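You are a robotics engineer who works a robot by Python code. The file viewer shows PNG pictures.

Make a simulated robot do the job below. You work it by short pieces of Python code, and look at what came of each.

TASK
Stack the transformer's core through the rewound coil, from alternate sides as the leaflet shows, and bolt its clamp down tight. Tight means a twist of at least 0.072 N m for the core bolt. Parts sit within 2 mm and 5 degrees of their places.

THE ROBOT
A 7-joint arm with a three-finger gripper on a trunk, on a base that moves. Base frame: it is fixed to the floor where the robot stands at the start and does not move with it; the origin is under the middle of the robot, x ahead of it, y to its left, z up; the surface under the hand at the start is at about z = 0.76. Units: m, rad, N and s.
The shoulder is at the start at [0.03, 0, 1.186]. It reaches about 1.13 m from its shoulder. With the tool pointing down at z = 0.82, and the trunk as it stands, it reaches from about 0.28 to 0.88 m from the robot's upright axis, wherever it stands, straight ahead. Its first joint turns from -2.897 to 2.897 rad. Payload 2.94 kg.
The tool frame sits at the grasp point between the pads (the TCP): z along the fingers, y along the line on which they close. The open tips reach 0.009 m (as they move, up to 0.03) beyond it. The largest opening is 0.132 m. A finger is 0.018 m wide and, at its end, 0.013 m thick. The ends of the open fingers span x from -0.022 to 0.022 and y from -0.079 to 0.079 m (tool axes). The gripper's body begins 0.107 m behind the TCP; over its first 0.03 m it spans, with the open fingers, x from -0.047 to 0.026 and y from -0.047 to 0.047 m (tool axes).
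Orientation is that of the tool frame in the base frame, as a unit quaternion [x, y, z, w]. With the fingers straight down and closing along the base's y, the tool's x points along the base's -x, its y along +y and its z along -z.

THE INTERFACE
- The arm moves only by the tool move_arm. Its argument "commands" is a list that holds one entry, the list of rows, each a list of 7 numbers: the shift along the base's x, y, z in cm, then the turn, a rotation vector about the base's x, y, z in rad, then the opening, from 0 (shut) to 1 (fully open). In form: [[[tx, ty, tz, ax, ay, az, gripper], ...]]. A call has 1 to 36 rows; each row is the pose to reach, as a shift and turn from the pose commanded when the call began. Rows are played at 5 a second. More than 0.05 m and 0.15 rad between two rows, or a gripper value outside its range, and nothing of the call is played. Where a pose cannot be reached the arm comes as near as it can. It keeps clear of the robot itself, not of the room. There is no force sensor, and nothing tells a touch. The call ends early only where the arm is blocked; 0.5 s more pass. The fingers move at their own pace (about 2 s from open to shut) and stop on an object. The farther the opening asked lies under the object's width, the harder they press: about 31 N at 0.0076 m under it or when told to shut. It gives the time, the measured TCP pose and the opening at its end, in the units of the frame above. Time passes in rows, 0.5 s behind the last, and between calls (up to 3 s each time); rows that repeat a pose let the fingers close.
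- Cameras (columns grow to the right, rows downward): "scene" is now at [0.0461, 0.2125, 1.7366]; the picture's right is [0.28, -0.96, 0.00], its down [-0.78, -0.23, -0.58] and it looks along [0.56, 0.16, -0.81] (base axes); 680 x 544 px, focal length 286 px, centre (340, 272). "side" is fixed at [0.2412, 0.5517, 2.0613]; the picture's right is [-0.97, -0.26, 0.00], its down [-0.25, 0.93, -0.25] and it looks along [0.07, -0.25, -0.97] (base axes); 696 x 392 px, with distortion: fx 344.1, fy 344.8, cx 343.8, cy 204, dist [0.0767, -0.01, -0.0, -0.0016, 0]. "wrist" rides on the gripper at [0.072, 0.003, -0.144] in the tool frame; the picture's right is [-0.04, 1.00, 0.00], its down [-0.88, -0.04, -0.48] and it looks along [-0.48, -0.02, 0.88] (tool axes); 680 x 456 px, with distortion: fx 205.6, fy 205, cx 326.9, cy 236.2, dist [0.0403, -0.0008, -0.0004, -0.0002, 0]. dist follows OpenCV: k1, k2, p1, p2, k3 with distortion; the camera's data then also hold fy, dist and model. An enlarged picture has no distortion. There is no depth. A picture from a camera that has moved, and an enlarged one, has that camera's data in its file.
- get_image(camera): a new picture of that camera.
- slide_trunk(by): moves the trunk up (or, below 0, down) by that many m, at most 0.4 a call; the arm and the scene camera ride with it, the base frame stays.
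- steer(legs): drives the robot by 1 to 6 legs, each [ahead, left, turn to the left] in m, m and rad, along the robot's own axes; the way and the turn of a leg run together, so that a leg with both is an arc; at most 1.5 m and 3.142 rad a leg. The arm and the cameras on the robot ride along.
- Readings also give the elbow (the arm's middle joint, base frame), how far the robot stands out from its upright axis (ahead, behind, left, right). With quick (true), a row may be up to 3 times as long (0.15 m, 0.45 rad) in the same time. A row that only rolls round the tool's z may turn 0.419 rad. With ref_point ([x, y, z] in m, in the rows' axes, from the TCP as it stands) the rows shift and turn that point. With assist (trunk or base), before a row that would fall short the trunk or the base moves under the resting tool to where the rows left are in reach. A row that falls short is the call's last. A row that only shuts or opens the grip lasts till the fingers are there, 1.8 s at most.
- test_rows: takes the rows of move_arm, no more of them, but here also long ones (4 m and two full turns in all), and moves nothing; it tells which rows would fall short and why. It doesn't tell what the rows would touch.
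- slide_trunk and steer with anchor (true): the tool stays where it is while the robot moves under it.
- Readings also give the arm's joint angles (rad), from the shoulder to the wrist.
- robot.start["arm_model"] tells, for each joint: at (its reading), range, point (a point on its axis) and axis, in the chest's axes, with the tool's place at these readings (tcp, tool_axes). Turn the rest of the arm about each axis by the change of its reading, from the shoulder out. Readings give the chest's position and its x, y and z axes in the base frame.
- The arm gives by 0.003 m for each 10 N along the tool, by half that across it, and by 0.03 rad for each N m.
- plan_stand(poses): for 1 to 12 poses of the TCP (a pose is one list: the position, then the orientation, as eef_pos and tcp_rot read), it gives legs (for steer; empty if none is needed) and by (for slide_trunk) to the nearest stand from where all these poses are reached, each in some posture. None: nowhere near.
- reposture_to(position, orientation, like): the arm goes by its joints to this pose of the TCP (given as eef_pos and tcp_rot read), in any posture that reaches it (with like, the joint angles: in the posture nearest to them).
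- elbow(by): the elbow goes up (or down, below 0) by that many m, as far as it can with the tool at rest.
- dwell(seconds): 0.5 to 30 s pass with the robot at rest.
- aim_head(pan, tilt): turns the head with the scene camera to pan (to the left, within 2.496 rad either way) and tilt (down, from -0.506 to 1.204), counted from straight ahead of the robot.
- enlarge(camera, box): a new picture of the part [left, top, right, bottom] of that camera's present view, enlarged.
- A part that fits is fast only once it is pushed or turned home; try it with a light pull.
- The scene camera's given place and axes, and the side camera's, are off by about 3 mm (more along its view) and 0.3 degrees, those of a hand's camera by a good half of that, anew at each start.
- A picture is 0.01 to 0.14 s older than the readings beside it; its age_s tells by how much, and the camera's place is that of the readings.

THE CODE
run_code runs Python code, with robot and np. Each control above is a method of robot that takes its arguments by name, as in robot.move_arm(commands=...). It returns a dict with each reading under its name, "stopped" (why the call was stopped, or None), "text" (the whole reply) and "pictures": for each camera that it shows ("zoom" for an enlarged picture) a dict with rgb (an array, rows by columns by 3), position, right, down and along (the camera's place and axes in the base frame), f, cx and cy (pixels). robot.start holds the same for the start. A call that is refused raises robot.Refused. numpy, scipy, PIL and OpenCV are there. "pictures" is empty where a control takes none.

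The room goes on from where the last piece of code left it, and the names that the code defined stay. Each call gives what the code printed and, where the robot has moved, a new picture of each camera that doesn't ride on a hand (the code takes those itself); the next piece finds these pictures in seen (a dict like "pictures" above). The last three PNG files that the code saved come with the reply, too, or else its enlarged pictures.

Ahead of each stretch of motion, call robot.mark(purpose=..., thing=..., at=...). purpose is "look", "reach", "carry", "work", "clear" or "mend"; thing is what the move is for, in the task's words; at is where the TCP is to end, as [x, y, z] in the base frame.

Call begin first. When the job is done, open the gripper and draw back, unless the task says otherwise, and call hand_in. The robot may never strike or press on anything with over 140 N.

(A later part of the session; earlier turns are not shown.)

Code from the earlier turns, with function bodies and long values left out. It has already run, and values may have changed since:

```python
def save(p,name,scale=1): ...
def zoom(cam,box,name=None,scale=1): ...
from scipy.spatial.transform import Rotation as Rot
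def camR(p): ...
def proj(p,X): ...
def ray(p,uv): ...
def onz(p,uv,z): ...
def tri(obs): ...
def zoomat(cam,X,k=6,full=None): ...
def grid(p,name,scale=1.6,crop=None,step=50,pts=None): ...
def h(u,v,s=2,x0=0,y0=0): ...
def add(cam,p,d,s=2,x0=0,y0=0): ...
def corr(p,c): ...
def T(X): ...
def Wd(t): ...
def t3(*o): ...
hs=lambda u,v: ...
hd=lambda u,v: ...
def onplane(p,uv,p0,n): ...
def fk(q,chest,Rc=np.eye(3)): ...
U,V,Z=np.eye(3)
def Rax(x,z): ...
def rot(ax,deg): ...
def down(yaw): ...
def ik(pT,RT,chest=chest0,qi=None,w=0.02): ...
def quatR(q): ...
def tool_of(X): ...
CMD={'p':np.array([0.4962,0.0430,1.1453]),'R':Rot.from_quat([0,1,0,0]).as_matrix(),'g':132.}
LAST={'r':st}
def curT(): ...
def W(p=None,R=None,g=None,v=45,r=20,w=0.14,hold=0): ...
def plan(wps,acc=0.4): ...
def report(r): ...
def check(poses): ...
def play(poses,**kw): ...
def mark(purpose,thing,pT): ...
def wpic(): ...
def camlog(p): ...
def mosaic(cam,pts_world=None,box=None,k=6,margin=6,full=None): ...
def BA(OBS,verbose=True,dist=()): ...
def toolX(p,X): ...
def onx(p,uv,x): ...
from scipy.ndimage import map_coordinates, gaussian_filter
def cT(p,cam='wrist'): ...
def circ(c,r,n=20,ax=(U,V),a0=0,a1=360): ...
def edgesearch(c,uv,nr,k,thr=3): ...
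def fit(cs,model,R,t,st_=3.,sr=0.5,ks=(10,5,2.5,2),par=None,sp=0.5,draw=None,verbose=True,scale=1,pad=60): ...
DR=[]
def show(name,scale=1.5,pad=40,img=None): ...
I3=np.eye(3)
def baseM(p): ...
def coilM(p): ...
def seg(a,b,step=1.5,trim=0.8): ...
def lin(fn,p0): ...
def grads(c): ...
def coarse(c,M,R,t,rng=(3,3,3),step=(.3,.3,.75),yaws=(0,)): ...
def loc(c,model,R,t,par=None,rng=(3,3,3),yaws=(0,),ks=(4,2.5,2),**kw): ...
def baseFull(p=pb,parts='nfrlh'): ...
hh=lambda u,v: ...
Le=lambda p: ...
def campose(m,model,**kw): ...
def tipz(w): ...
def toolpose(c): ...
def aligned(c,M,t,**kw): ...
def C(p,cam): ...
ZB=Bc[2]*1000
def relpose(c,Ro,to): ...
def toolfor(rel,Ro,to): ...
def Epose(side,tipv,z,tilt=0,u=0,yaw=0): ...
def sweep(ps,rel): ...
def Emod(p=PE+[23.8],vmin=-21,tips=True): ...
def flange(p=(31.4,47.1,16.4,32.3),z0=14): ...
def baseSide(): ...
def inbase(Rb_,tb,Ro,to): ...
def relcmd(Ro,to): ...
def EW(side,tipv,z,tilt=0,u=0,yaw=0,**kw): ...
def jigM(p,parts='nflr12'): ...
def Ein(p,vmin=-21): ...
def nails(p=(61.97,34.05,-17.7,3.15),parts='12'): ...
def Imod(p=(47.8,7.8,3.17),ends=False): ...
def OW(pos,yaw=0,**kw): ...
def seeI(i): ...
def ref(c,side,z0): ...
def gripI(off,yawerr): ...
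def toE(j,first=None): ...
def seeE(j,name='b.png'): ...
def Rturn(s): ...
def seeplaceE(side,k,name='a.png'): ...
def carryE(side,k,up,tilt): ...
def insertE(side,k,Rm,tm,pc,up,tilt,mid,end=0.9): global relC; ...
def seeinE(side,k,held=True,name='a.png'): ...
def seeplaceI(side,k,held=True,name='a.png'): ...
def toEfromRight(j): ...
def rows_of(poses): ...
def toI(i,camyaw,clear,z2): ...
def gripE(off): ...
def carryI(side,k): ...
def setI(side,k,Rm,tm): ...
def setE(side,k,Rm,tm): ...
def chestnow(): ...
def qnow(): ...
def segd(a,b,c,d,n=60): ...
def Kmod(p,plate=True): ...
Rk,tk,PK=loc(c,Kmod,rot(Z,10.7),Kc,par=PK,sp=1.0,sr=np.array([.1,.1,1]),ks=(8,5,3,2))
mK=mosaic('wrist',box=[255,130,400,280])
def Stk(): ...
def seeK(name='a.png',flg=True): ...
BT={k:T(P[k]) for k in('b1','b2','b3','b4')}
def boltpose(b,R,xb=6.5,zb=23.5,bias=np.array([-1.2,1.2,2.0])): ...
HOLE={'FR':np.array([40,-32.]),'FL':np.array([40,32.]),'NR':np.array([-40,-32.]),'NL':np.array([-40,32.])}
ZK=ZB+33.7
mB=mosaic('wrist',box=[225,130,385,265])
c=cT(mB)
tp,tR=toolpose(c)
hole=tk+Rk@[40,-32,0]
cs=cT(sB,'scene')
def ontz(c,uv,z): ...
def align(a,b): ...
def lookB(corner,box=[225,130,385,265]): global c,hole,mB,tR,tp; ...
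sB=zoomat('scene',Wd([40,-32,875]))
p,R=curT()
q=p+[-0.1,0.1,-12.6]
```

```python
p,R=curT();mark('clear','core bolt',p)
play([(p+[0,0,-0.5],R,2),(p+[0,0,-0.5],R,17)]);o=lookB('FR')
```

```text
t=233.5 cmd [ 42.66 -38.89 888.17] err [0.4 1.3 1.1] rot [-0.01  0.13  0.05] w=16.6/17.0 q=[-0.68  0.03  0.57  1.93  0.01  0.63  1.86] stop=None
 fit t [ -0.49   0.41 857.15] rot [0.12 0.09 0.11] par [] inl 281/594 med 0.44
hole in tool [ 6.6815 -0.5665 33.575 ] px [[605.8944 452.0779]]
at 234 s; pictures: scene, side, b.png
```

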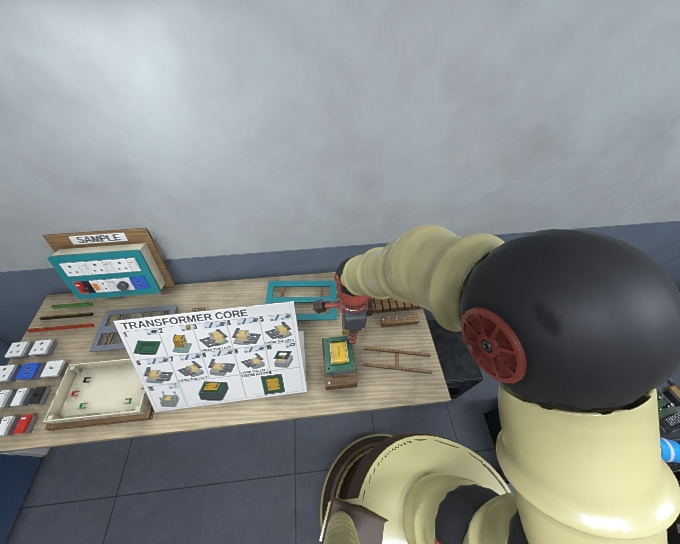

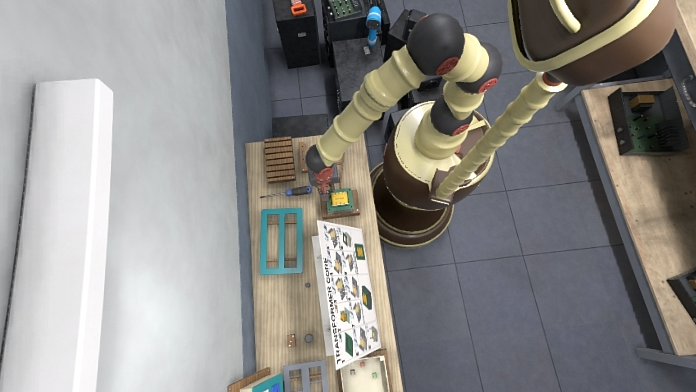

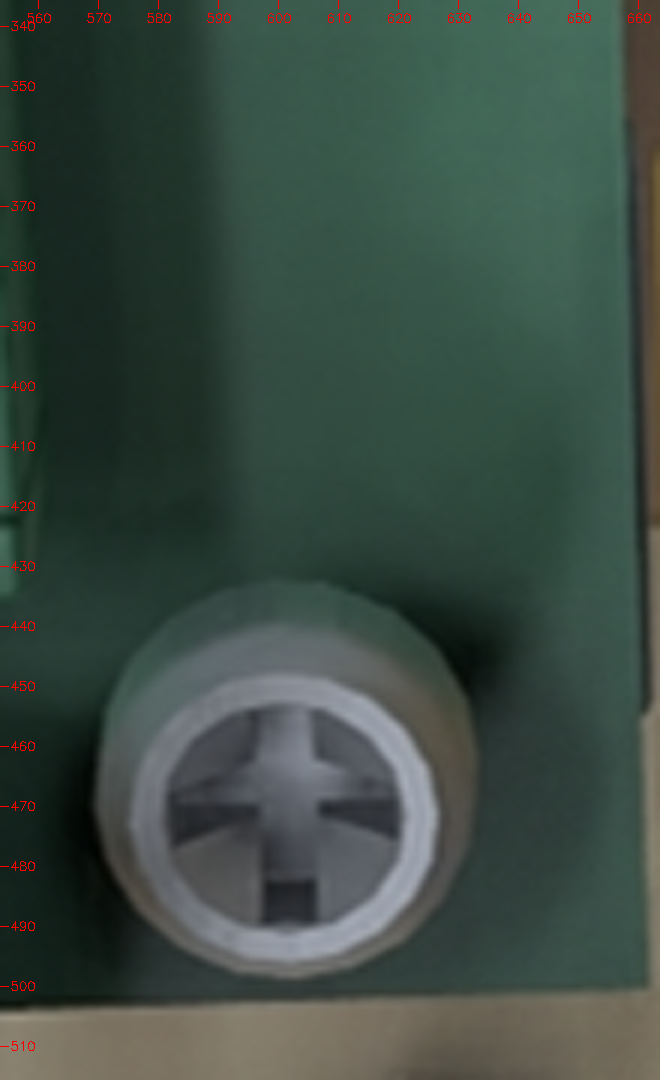

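```python
cK=cT(mK);DR.clear()
def M(p):
    L=[Stk(),seg((-70,45.9,-19),(-52,45.9,-19)),seg((-70,-45.9,-19),(-52,-45.9,-19))]
    for g in(-1,1): L+=[seg((-24,g*23.5,47.85),(28,g*23.5,47.85))]
    return np.vstack(L)
Rb_,tb,_=loc(cK,M(0),I3,[-1,0,ZB],sr=.12)
for nm,s,crop in(('a.png',1,(560,85,700,150)),('b.png',-1,(130,100,270,165))):
    pts=proj(cK,np.array([tb+Rb_@[-47.8,s*39.8,k*4.46] for k in range(0,8)]))
    grid(mK,nm,9,crop=crop,step=10,pts=pts)
```

```text
fit t [  0.39  -1.8  822.49] rot [0.   0.26 0.11] par [] inl 180/236 med 0.14
at 234 s; pictures: a.png, b.png
```

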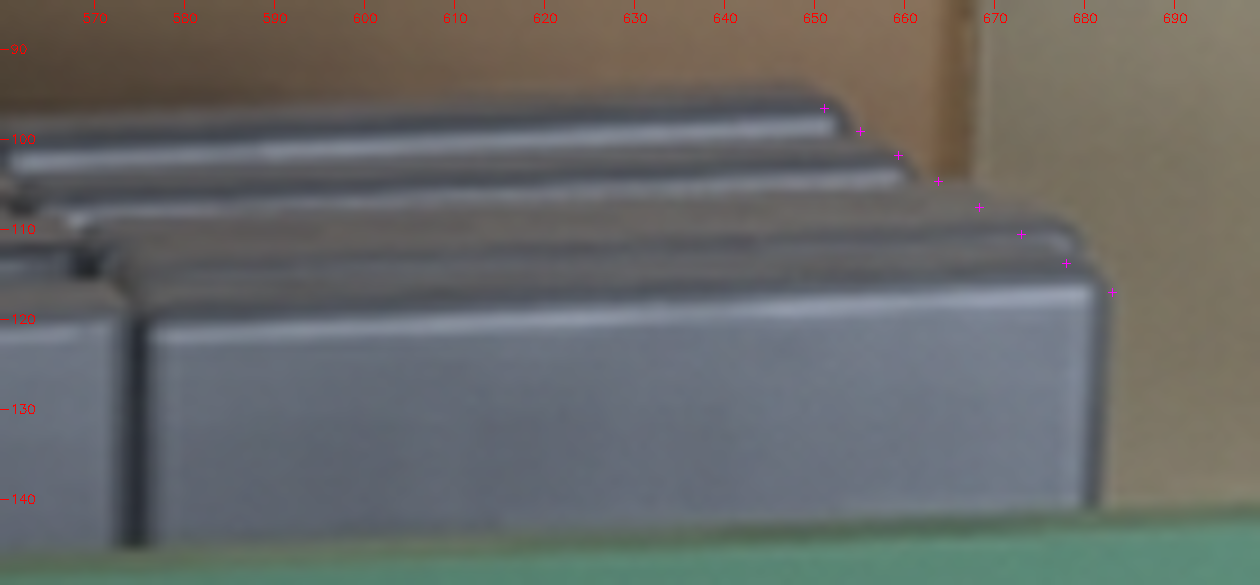

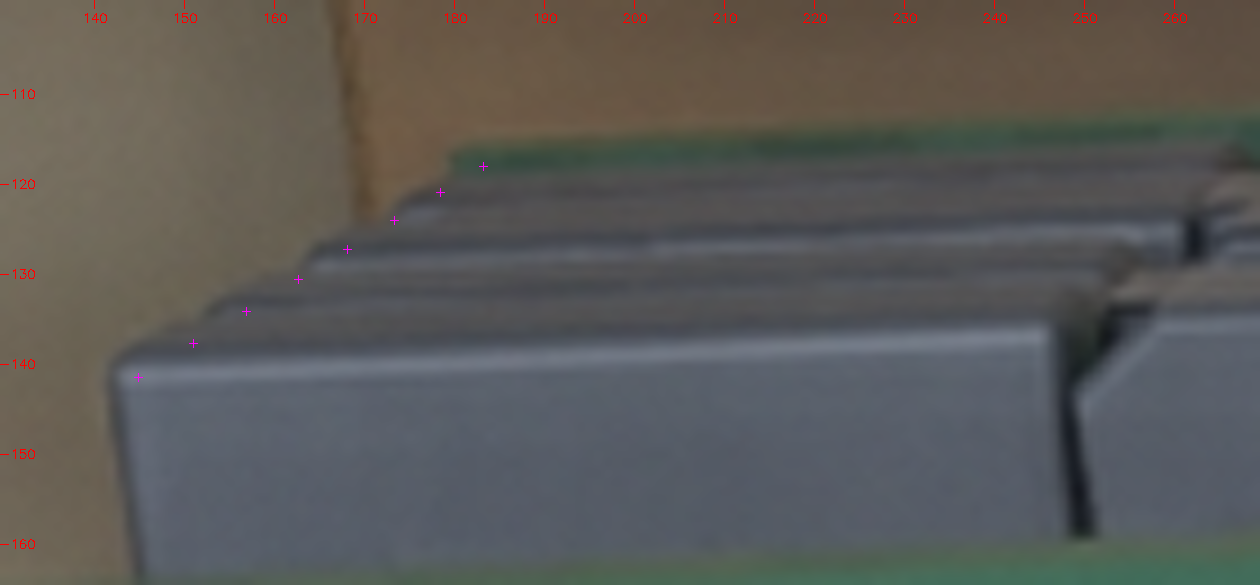

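```python
p,R=curT();sq=np.array([1.6,-1.0,ZB+1.7+26.5-1.8]);mark('work','core stack',sq)
ps=plan([W(p+[0,0,26],g=24,v=18,r=8),W([10,-6,917],down(-12),92,r=14),W(sq+[0,0,40],down(0),v=20,r=10),W(sq,v=16)])
print([(np.round(a[[1,2]]).tolist(),round(g_)) for a,_,g_ in ps]);play(ps)
def seeStack(name='a.png'):
    global mB,c,tp,tR
    mB=mosaic('wrist',box=[235,110,420,290]);c=cT(mB);tp,tR=toolpose(c);DR.clear()
    Rk,tk,_=loc(c,Kmod(PK),I3,[0,0,ZK],sr=np.array([.15,.15,.4]),rng=(3,3,3));print('clamp in tool',(tk-tp)@tR,Rot.from_matrix(Rk@down(0)@tR.T).as_rotvec(degrees=True));show(name,1.1);return (tk-tp)@tR
o=seeStack()
```

```text
[([-39.0, 897.0], 20), ([-38.0, 913.0], 24), ([-36.0, 914.0], 33), ([-33.0, 915.0], 42), ([-30.0, 915.0], 52), ([-26.0, 915.0], 61), ([-23.0, 916.0], 71), ([-20.0, 916.0], 80), ([-16.0, 916.0], 91), ([-13.0, 916.0], 92), ([-10.0, 917.0], 92), ([-6.0, 915.0], 92), ([-3.0, 902.0], 92), ([-1.0, 890.0], 92), ([-1.0, 874.0], 92), ([-1.0, 859.0], 92), ([-1.0, 850.0], 92)]
t=237.4 cmd [  1.6   -1.   849.67] err [0.7 1.7 1. ] rot [-0.38 -0.16 -0.11] w=92.4/92.0 q=[-0.81  0.02  0.64  1.98 -0.01  0.5   0.43] stop=None
 fit t [  0.12  -0.02 856.56] rot [0.24 0.07 0.14] par [] inl 531/594 med 0.27
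clamp in tool [-0.141  -0.6889 -5.8581] [0.5793 0.1176 0.196 ]
at 237 s; pictures: scene, side, a.png
```

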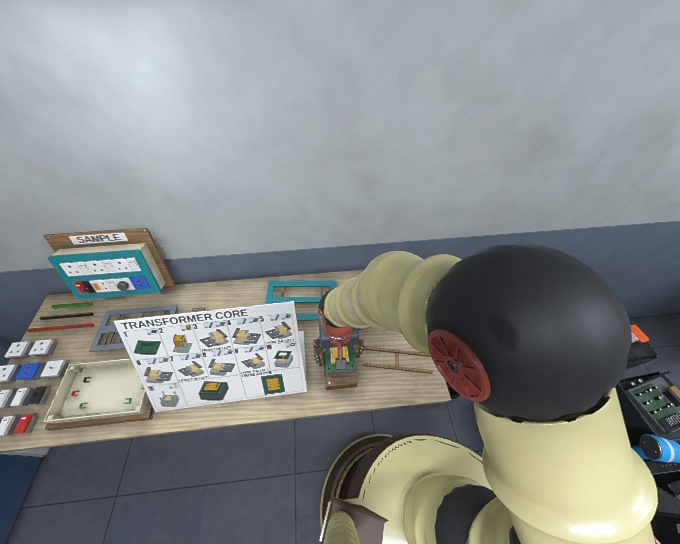

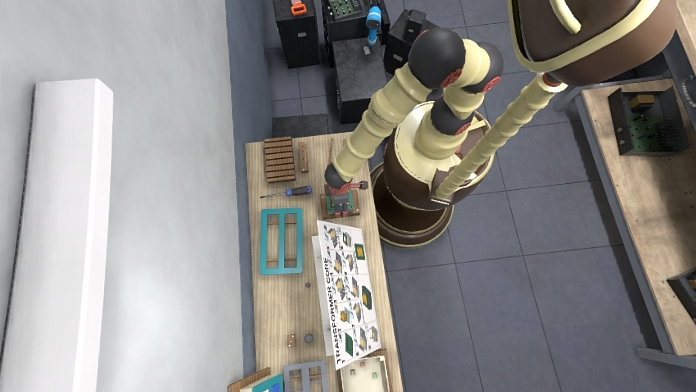

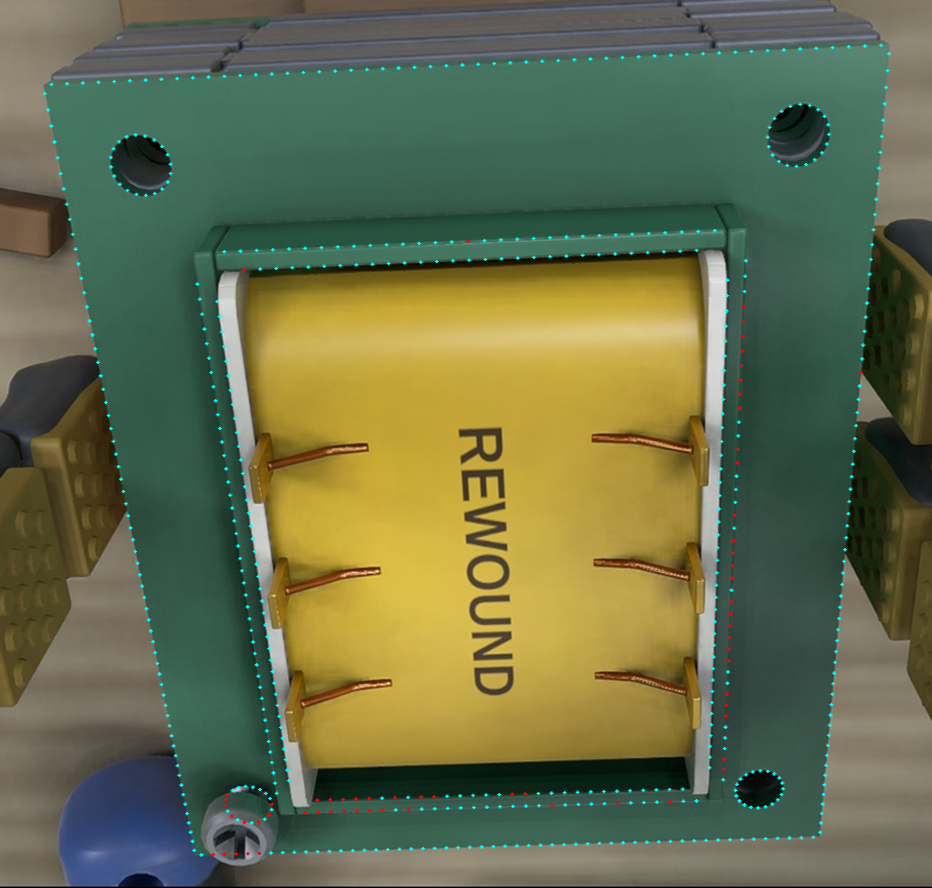

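```python
p,R=curT();R2=rot(U,0.4)@rot(Z,0.15)@R;q=p+[0,-0.1,0]
play([(q,R2,84),(q,R2,73),(q,R2,73)]);o=seeStack('b.png')
play([(q,R2,92)]);o=seeStack()
```

```text
t=242.8 cmd [  1.6   -1.1  849.67] err [-1.   1.   1.8] rot [-0.22 -0.27 -0.12] w=80.3/73.0 q=[-0.8   0.02  0.64  1.98  0.    0.5   0.41] stop=None
 fit t [  1.7   -0.22 857.84] rot [ 0.05 -0.06  0.12] par [] inl 535/594 med 0.26
clamp in tool [-0.2121 -0.3788 -5.2375] [-0.1083  0.0982  0.1011]
t=246.0 cmd [  1.6   -1.1  849.67] err [-0.7  1.   0.5] rot [-0.31 -0.13 -0.12] w=91.8/92.0 q=[-0.8   0.02  0.64  1.98  0.    0.5   0.41] stop=None
 fit t [  1.42   0.45 857.13] rot [-0.01  0.    0.09] par [] inl 541/594 med 0.30
clamp in tool [-0.1457 -0.0465 -5.8726] [-0.1079  0.0349  0.1   ]
at 246 s; pictures: scene, side, b.png, a.png
```

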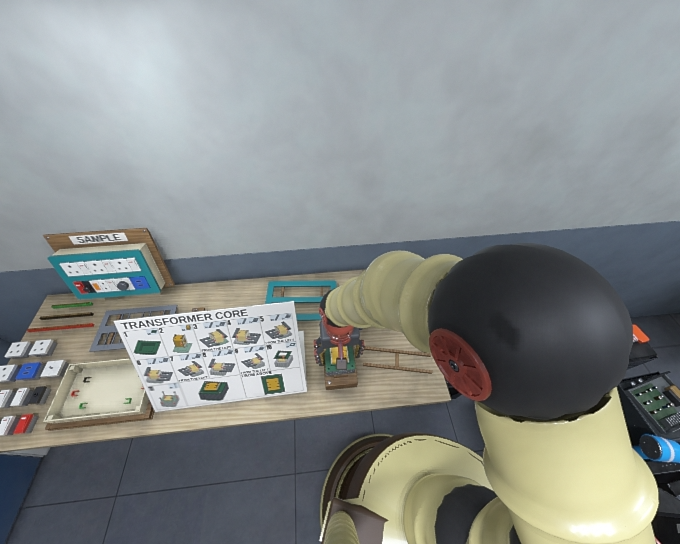

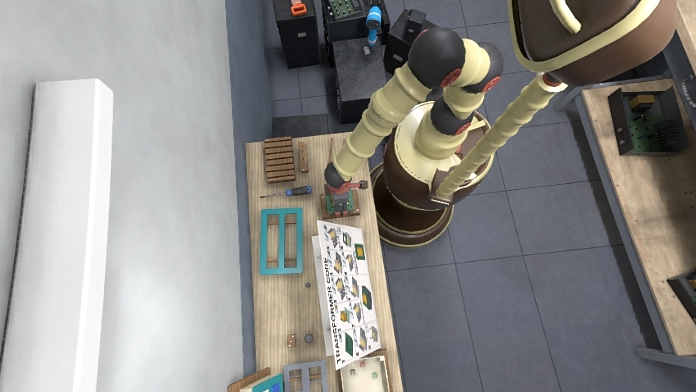

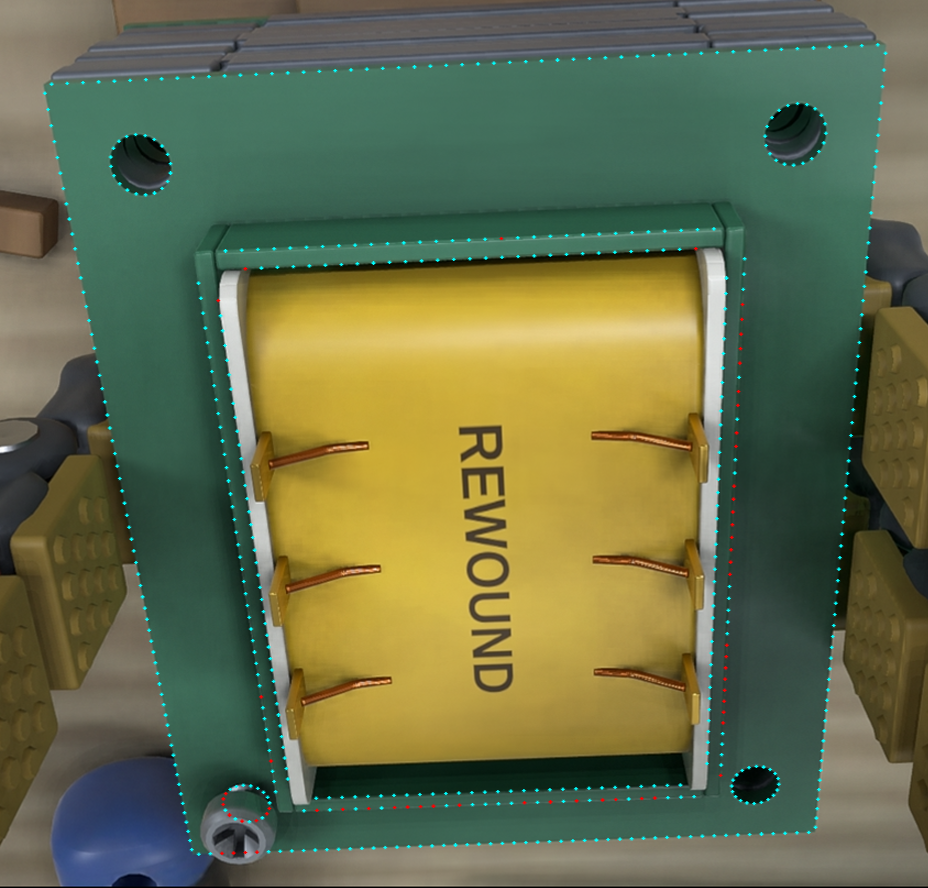

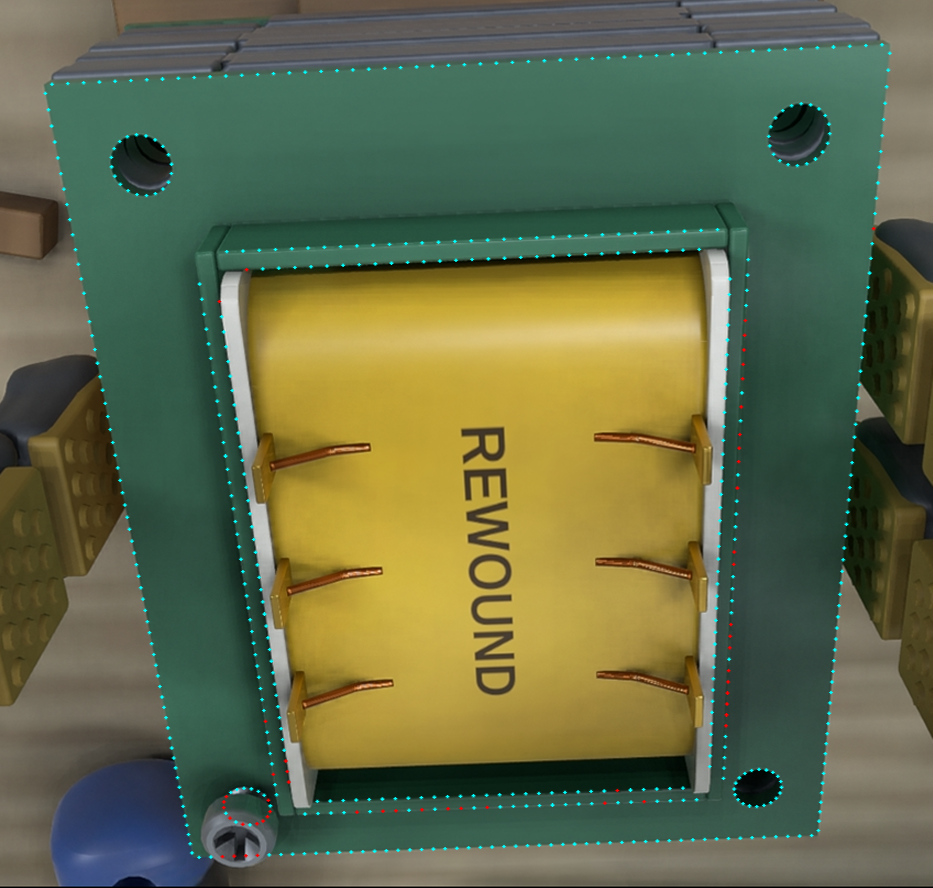

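```python
def toBolt(key,RB,via=None):
    p,R=curT();g=boltpose(np.array([*BT[key][:2],807.5]),RB)+[-0.2,0.2,0];mark('reach','core bolt',g)
    up=np.array([p[0],p[1],max(p[2]+22,915)]);mid=(up+g)/2;mid[2]=912
    Rh=Rot.from_rotvec(Rot.from_matrix(RB@R.T).as_rotvec()*0.55).as_matrix()@R
    ps=plan([W(up,v=25,r=10),W(mid,Rh,min(30,max(20,CMD['g'])),r=60),W(g+[0,0,36],RB,20,r=22),W(g+[0,0,11],v=18)])
    t=check(ps)['text'];assert t.startswith('every'),t
    return play(ps)
def toolfit(c,M,par,sp,rng=None,ks=(6,3,2)):
    tp,tR=toolpose(c)
    return fit(c,M,tR,tp,par=par,sp=sp,st_=1e-3,sr=1e-3,ks=ks)[2]
def seeHead(z=34.25):
    global mB,c
    mB=mosaic('wrist',box=[290,185,370,240]);c=cT(mB);DR.clear();tp,tR=toolpose(c)
    M=np.vstack([circ((0,0,z),2.85,28),circ((0,0,z),3.62,28),circ((0,0,z+2.3),4.42,14,a0=70,a1=290)])
    best=None
    for x in np.arange(3.5,9.6,.5):
        for y in np.arange(-3.5,2.6,.5):
            X=(M[:,:3]+[x,y,0])@tR.T+tp;uv=proj(c,X);tg=proj(c,X+M[:,3:]@tR.T*.1)-uv;tg/=np.linalg.norm(tg,axis=1)[:,None];nr=np.stack([tg[:,1],-tg[:,0]],1)
            G=c['blur'].mean(2);f=lambda a:map_coordinates(G,[a[:,1],a[:,0]],order=1)
            s=np.abs(f(uv+1.5*nr)-f(uv-1.5*nr)).sum()
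            if best is None or s>best[0]: best=(s,x,y)
    pp=toolfit(c,lambda p:M+[p[0],p[1],0,0,0,0],best[1:],1.0,ks=(2.5,2));show('a.png',3)
    return np.array([pp[0],pp[1],z])
from scipy.ndimage import map_coordinates
toBolt('b3',down(-90));o=seeHead();print(o)
```

```text
t=250.6 cmd [ 121.43 -236.01  840.  ] err [ 0.4  0.6 -0.8] rot [-0.26  0.38  0.05] w=20.0/20.0 q=[-0.25  0.22  0.59  1.76 -0.01  0.58  1.44] stop=None
 fit t [ 119.33 -235.26  840.05] rot [-127.24 -127.09    0.8 ] par [ 5.83 -0.33] inl 66/70 med 0.33
[ 5.8263 -0.3272 34.25  ]
at 251 s; pictures: scene, side, a.png
```

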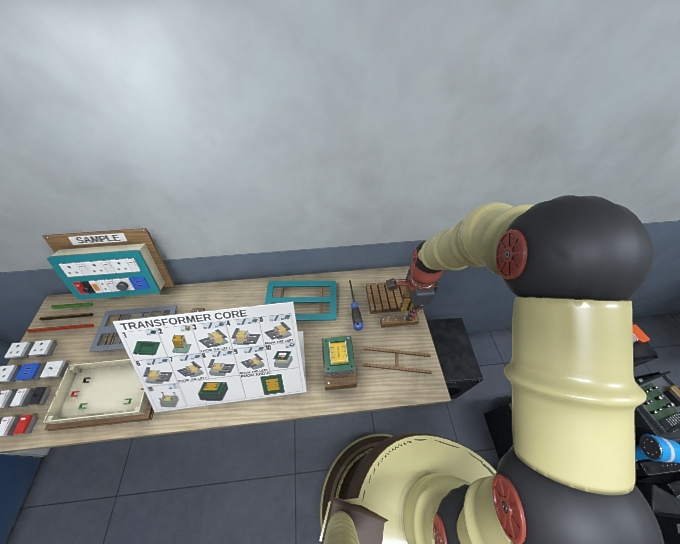

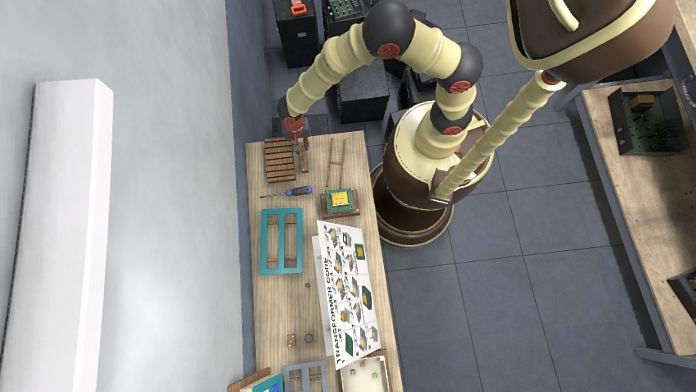

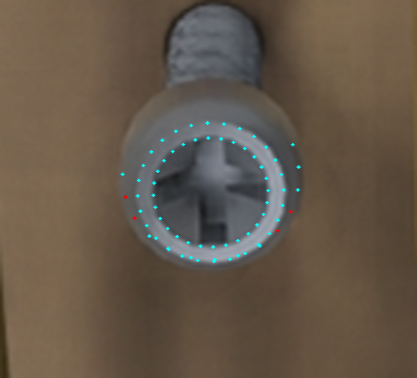

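```python
def gripBolt(o):
    p,R=curT();g=p+R@(o-[6.5,-0.5,24.2])
    play(plan([W(g,R,14,v=6)])+[(g,R,2)]);assert 0.007<LAST['r']['width']<0.0105
def carryBolt(corner,R2,xb=6.5,bias=np.array([-1.5,1.2,2.0]),dz=4.5):
    g,R=curT();hp=np.array([*HOLE[corner],ZK+dz])-R2@np.array([xb,0,67.6])-bias;mark('carry','core bolt',hp-[0,0,dz+33.7])
    f=lambda s:Rot.from_rotvec(Rot.from_matrix(R2@R.T).as_rotvec()*s).as_matrix()@R
    a=g+[0,0,75];b=hp+[0,0,24];m=a+(b-a)*0.5;m[2]=b[2]+4
    ps=plan([W(g+[0,0,26],v=10,r=2),W(a,f(.12),v=25,r=25),W(m,f(.6),r=50),W(b,R2,r=14),W(hp,v=14)])
    t=check(ps)['text'];assert t.startswith('every'),t
    return play(ps)
def Bmod(p,zh=24.2):
    hx,hy,tx,ty=p;h_=np.array([hx,hy,zh]);t_=np.array([tx,ty,zh+43.4]);a=h_+(t_-h_)*.45;b=h_+(t_-h_)*.96;e=np.array([0,2.44,0])
    return np.vstack([circ(h_,2.80,24),circ(h_,3.62,24),seg(a+e,b+e,1),seg(a-e,b-e,1),circ(t_,2.40,12,a0=-70,a1=80)])
def seeBolt(corner,xb=6.4,box=None):
    global mB,c,tp,tR,hole,cs,sB
    full=robot.get_image(camera='wrist')['pictures']['wrist'];c0=cT(full)
    uv=proj(c0,np.array([[a,b,ZK] for a in(-48,48) for b in(-40,40)]));bx=[min(uv[:,0].min()-5,300),min(uv[:,1].min()-5,180),max(uv[:,0].max()+5,355),max(uv[:,1].max()+5,245)]
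    mB=mosaic('wrist',box=bx,full=full);c=cT(mB);tp,tR=toolpose(c);DR.clear()
    Rk,tk,_=loc(c,Kmod(PK),I3,[0,0,ZK],sr=np.array([.1,.1,.3]),rng=(3,3,3));hole=tk+Rk@[*HOLE[corner],0];o=(hole-tp)@tR
    pp=toolfit(c,lin(Bmod,[xb,-.4,xb,0]),[xb,-.4,xb,0],1.0,ks=(7,4,2.5,2));print('hole in tool',o,'head,tip',pp)
    u,v=proj(c,tp+tR@[xb,0,48])[0].astype(int);grid(mB,'b.png',5,crop=(u-55,v-85,u+55,v+95),step=10,pts=np.vstack([DR[-1][1][::2],proj(c,hole)]))
    sB=zoomat('scene',Wd(hole));cs=cT(sB,'scene');u,v=proj(cs,hole)[0].astype(int);grid(sB,'c.png',12,crop=(u-30,v-38,u+30,v+22),step=10)
    return o,pp
gripBolt(o);carryBolt('FL',down(0));holeT,pp=seeBolt('FL')
```

```text
t=252.1 cmd [ 121.61 -236.69  829.95] err [-1.6 -0.4 -0.6] rot [-0.32  0.06 -0.1 ] w=9.4/2.0 q=[-0.25  0.22  0.6   1.75 -0.01  0.56  1.44] stop=None
t=256.1 cmd [ 48.    30.8  927.07] err [0.1 2.5 0.2] rot [-0.25 -0.07 -0.11] w=8.6/2.0 q=[-0.83  0.03  0.53  1.86 -0.    0.72  0.44] stop=None
 fit t [  2.14   0.14 856.8 ] rot [0.23 0.08 0.06] par [] inl 457/594 med 0.30
 fit t [ 49.    32.37 927.96] rot [  0.14 179.97  -0.32] par [ 6.47 -0.52  6.78 -0.25] inl 89/102 med 0.31
hole in tool [ 6.9242  0.0548 71.0805] head,tip [ 6.4666 -0.5182  6.782  -0.2467]
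at 256 s; pictures: scene, side, b.png, c.png
```

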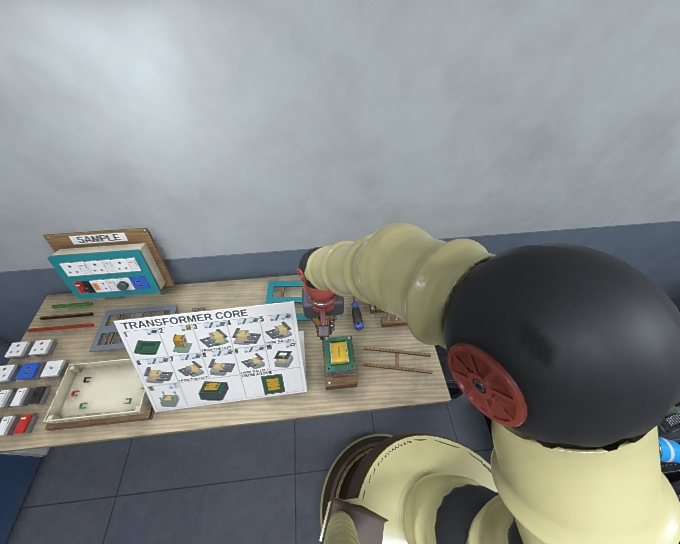

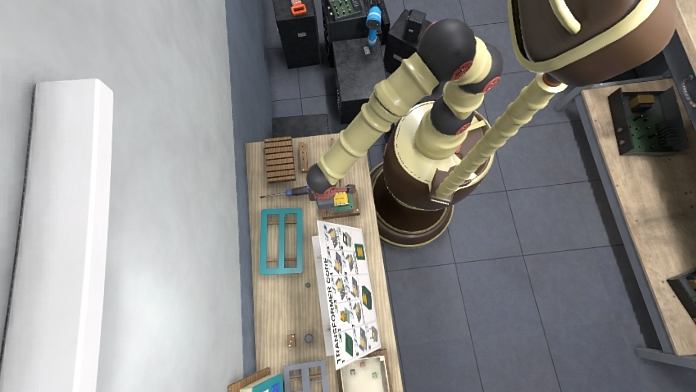

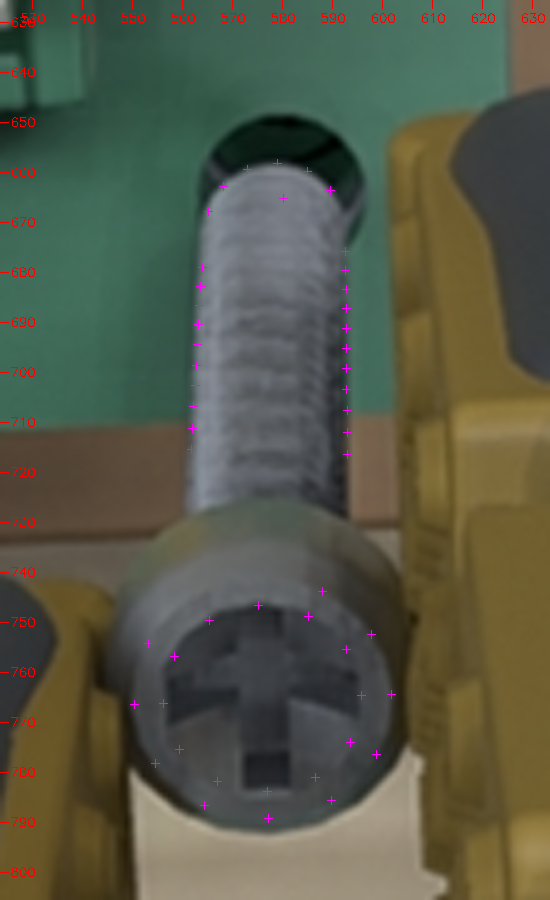

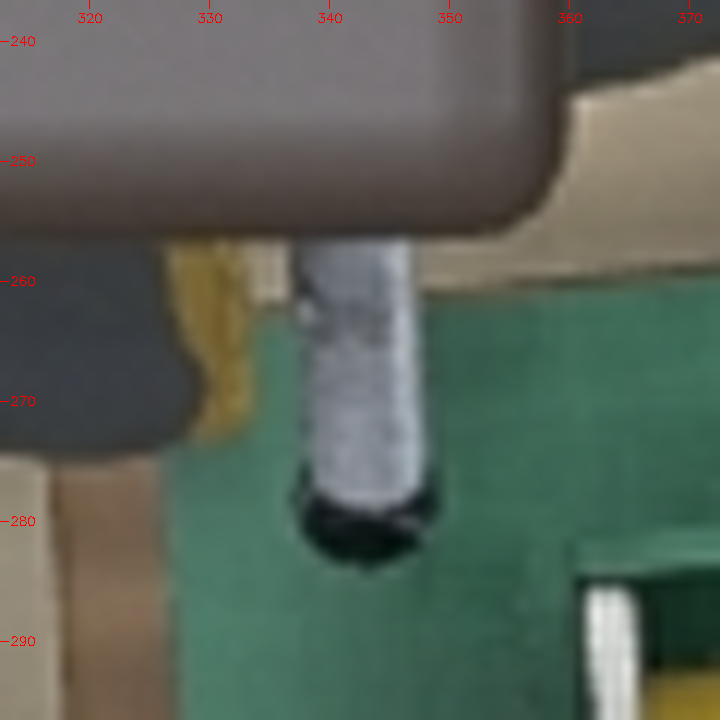

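```python
p,R=curT();q=p+[0.15,0.25,0]
play(plan([W(q+[0,0,-2],v=2.5,r=1),W(q+[0,0,-7.5],v=3)]));holeT,pp=seeBolt('FL')
```

```text
t=257.3 cmd [ 48.15  31.05 919.57] err [-1.1  1.4  1.3] rot [-0.25 -0.07 -0.11] w=8.6/2.0 q=[-0.83  0.04  0.54  1.86 -0.    0.7   0.44] stop=None
 fit t [  0.81  -0.88 856.55] rot [0.07 0.13 0.3 ] par [] inl 471/594 med 0.24
 fit t [ 47.19  31.33 919.82] rot [  -0.1  -179.98    0.54] par [ 6.47 -0.51  6.04 -0.26] inl 91/102 med 0.34
hole in tool [ 6.5288  0.371  63.3168] head,tip [ 6.4741 -0.5116  6.0409 -0.2576]
at 257 s; pictures: scene, side, b.png, c.png
```

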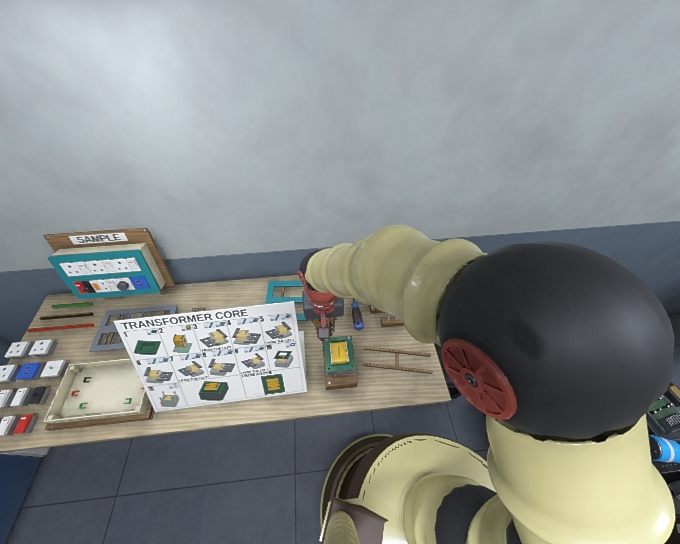

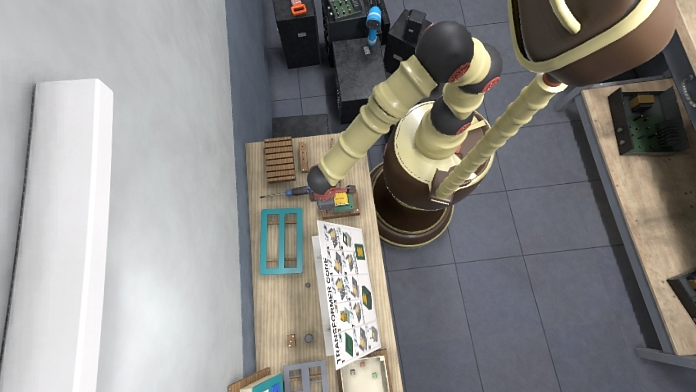

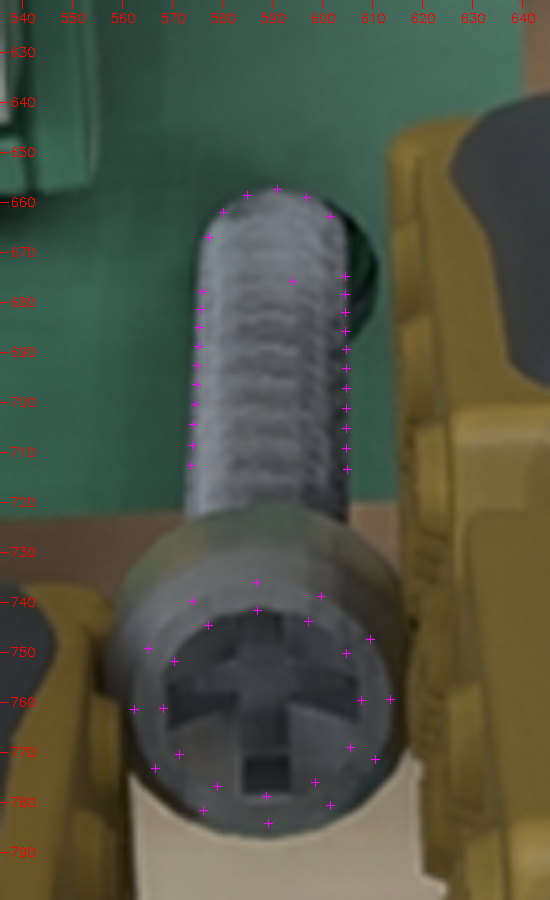

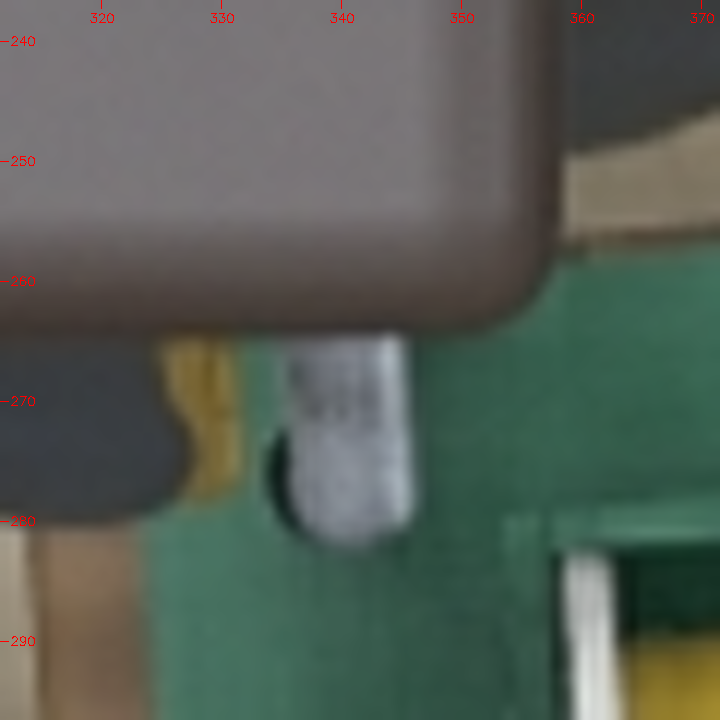

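```python
p,R=curT();q=p+[0.35,0.4,0]
play(plan([W(q+[0,0,-3],v=3,r=1),W(q+[0,0,-18],v=5)]));holeT,pp=seeBolt('FL')
```

```text
t=258.9 cmd [ 48.5   31.45 901.57] err [-0.8  2.5  1.8] rot [-0.25 -0.07 -0.11] w=8.6/2.0 q=[-0.83  0.06  0.56  1.86 -0.    0.67  0.44] stop=None
 fit t [  1.53  -0.93 856.42] rot [0.14 0.14 0.27] par [] inl 449/594 med 0.21
 fit t [ 48.16  31.69 902.13] rot [  -0.14 -180.      0.4 ] par [ 6.51 -0.56  6.76 -0.19] inl 57/102 med 0.42
hole in tool [ 6.7859 -0.243  45.7316] head,tip [ 6.5086 -0.5564  6.7625 -0.1852]
at 259 s; pictures: scene, side, b.png, c.png
```

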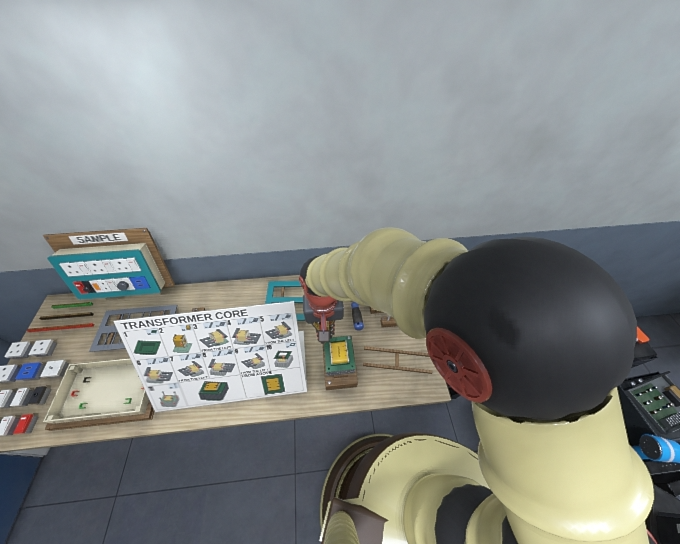

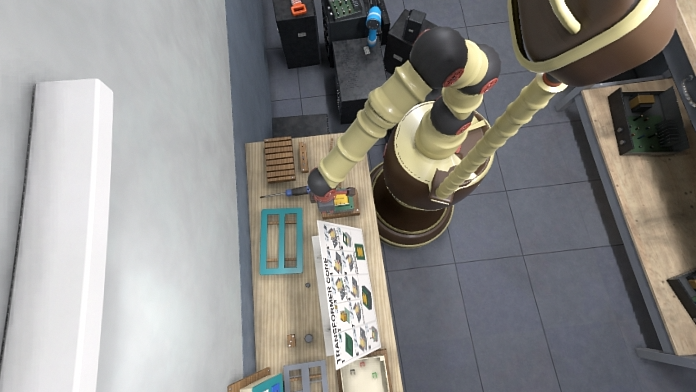

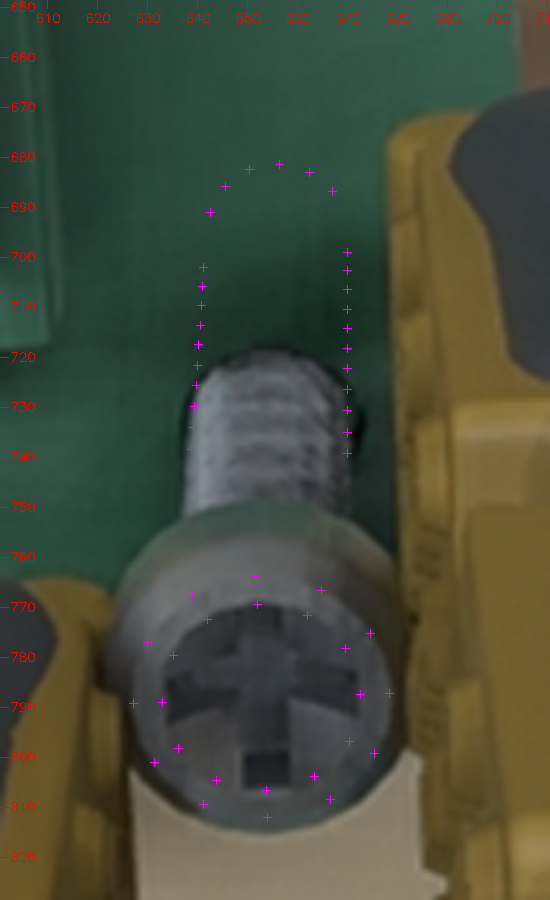

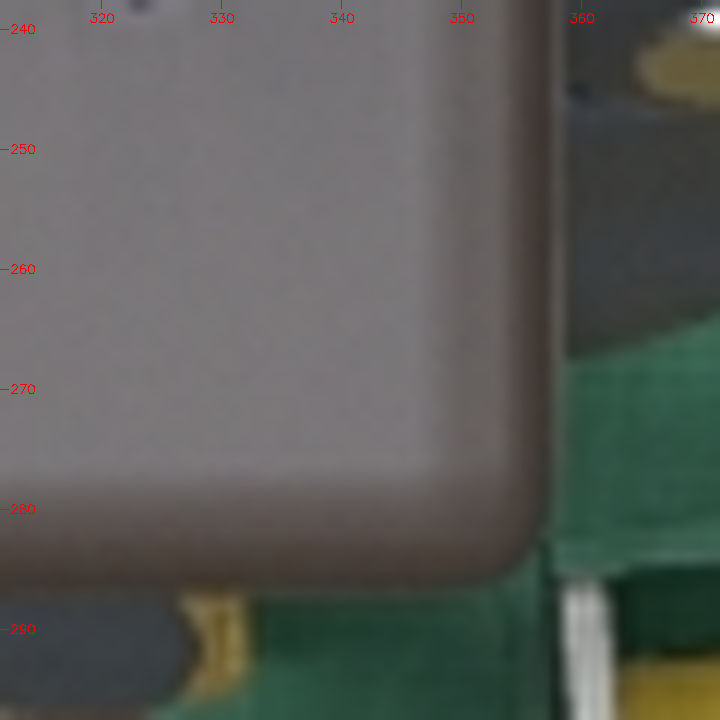

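```python
p,R=curT();q=p+[-0.15,0.1,-13.5]
play(plan([W(q,v=4)]));holeT,pp=seeBolt('FL')
mark('clear','core bolt',q);play([(q,R,17)]);holeT,pp=seeBolt('FL')
```

```text
t=260.2 cmd [ 48.35  31.55 888.07] err [0.1 1.5 1.9] rot [-0.25 -0.07 -0.11] w=8.6/2.0 q=[-0.83  0.07  0.57  1.85 -0.    0.64  0.44] stop=None
 fit t [  1.19   0.51 857.14] rot [0.08 0.16 0.25] par [] inl 430/594 med 0.25
 fit t [ 48.26  33.36 889.25] rot [  0.18 179.99  -0.46] par [ 6.53 -0.56  6.4   0.  ] inl 35/102 med 0.25
hole in tool [ 7.2121 -0.5327 32.1766] head,tip [ 6.529  -0.5568  6.4     0.    ]
t=261.7 cmd [ 48.35  31.55 888.07] err [-0.2  1.2  1.9] rot [-0.22  0.04 -0.11] w=17.0/17.0 q=[-0.83  0.08  0.57  1.85 -0.    0.64  0.44] stop=None
 fit t [  1.07   0.26 857.04] rot [ 0.06  0.14 -0.04] par [] inl 438/594 med 0.23
 fit t [ 47.91  33.06 889.21] rot [  -0.21 -179.9     0.52] par [ 6.57 -0.32  6.4   0.  ] inl 21/102 med 0.99
hole in tool [ 6.7645 -0.6652 32.2511] head,tip [ 6.5702 -0.3227  6.4     0.    ]
at 262 s; pictures: scene, side, b.png, c.png
```

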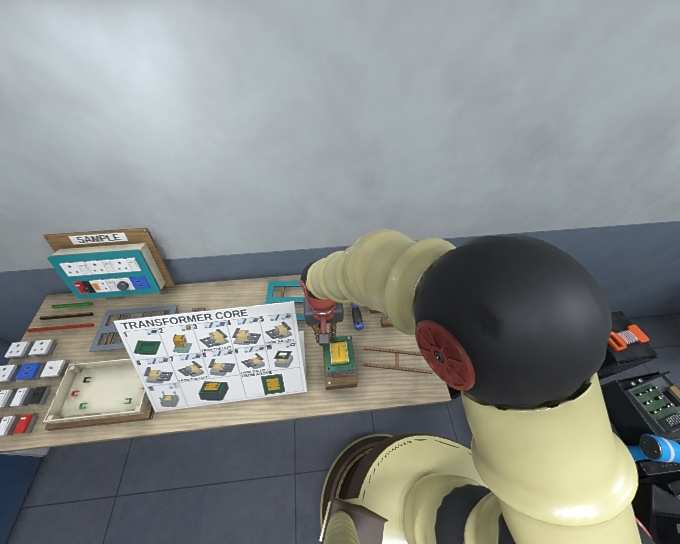

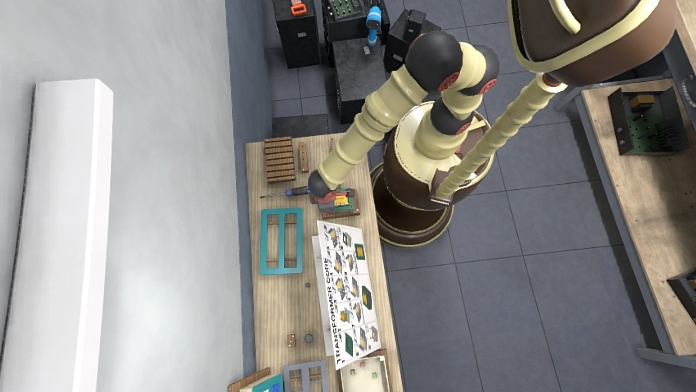

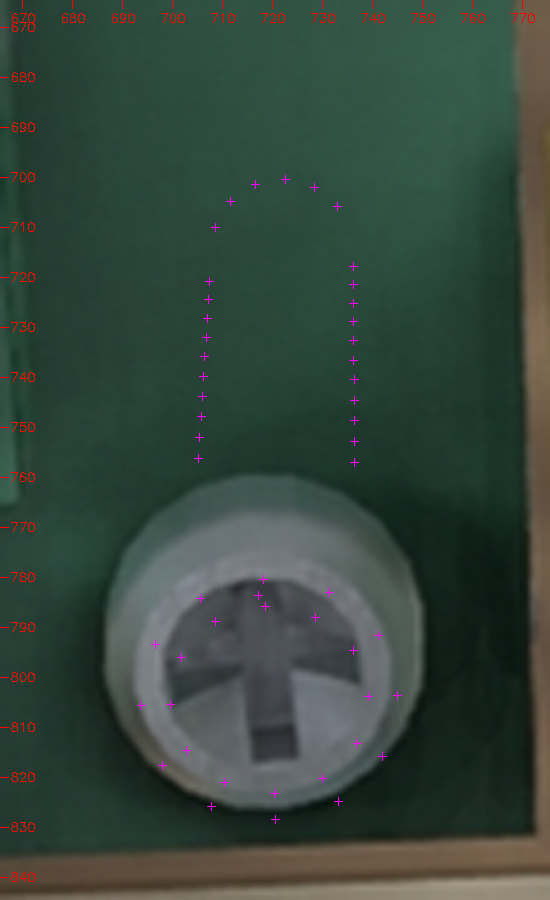

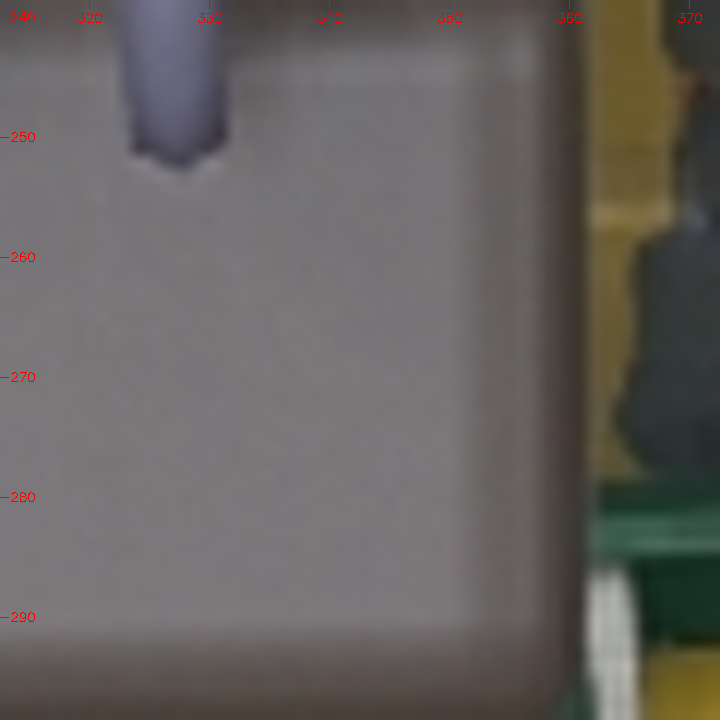

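```python
toBolt('b1',down(90));o=seeHead();print(o)
```

```text
t=265.3 cmd [ 120.88 -167.26  840.  ] err [-2.2  0.7  1.9] rot [ 0.19  0.13 -0.1 ] w=19.7/20.0 q=[-0.38  0.19  0.6   1.77  0.01  0.58 -1.58] stop=None
 fit t [ 118.94 -167.4   841.47] rot [-126.89  127.43    0.33] par [ 5.45 -2.39] inl 63/70 med 0.09
[ 5.447  -2.3912 34.25  ]
at 265 s; pictures: scene, side, a.png
```

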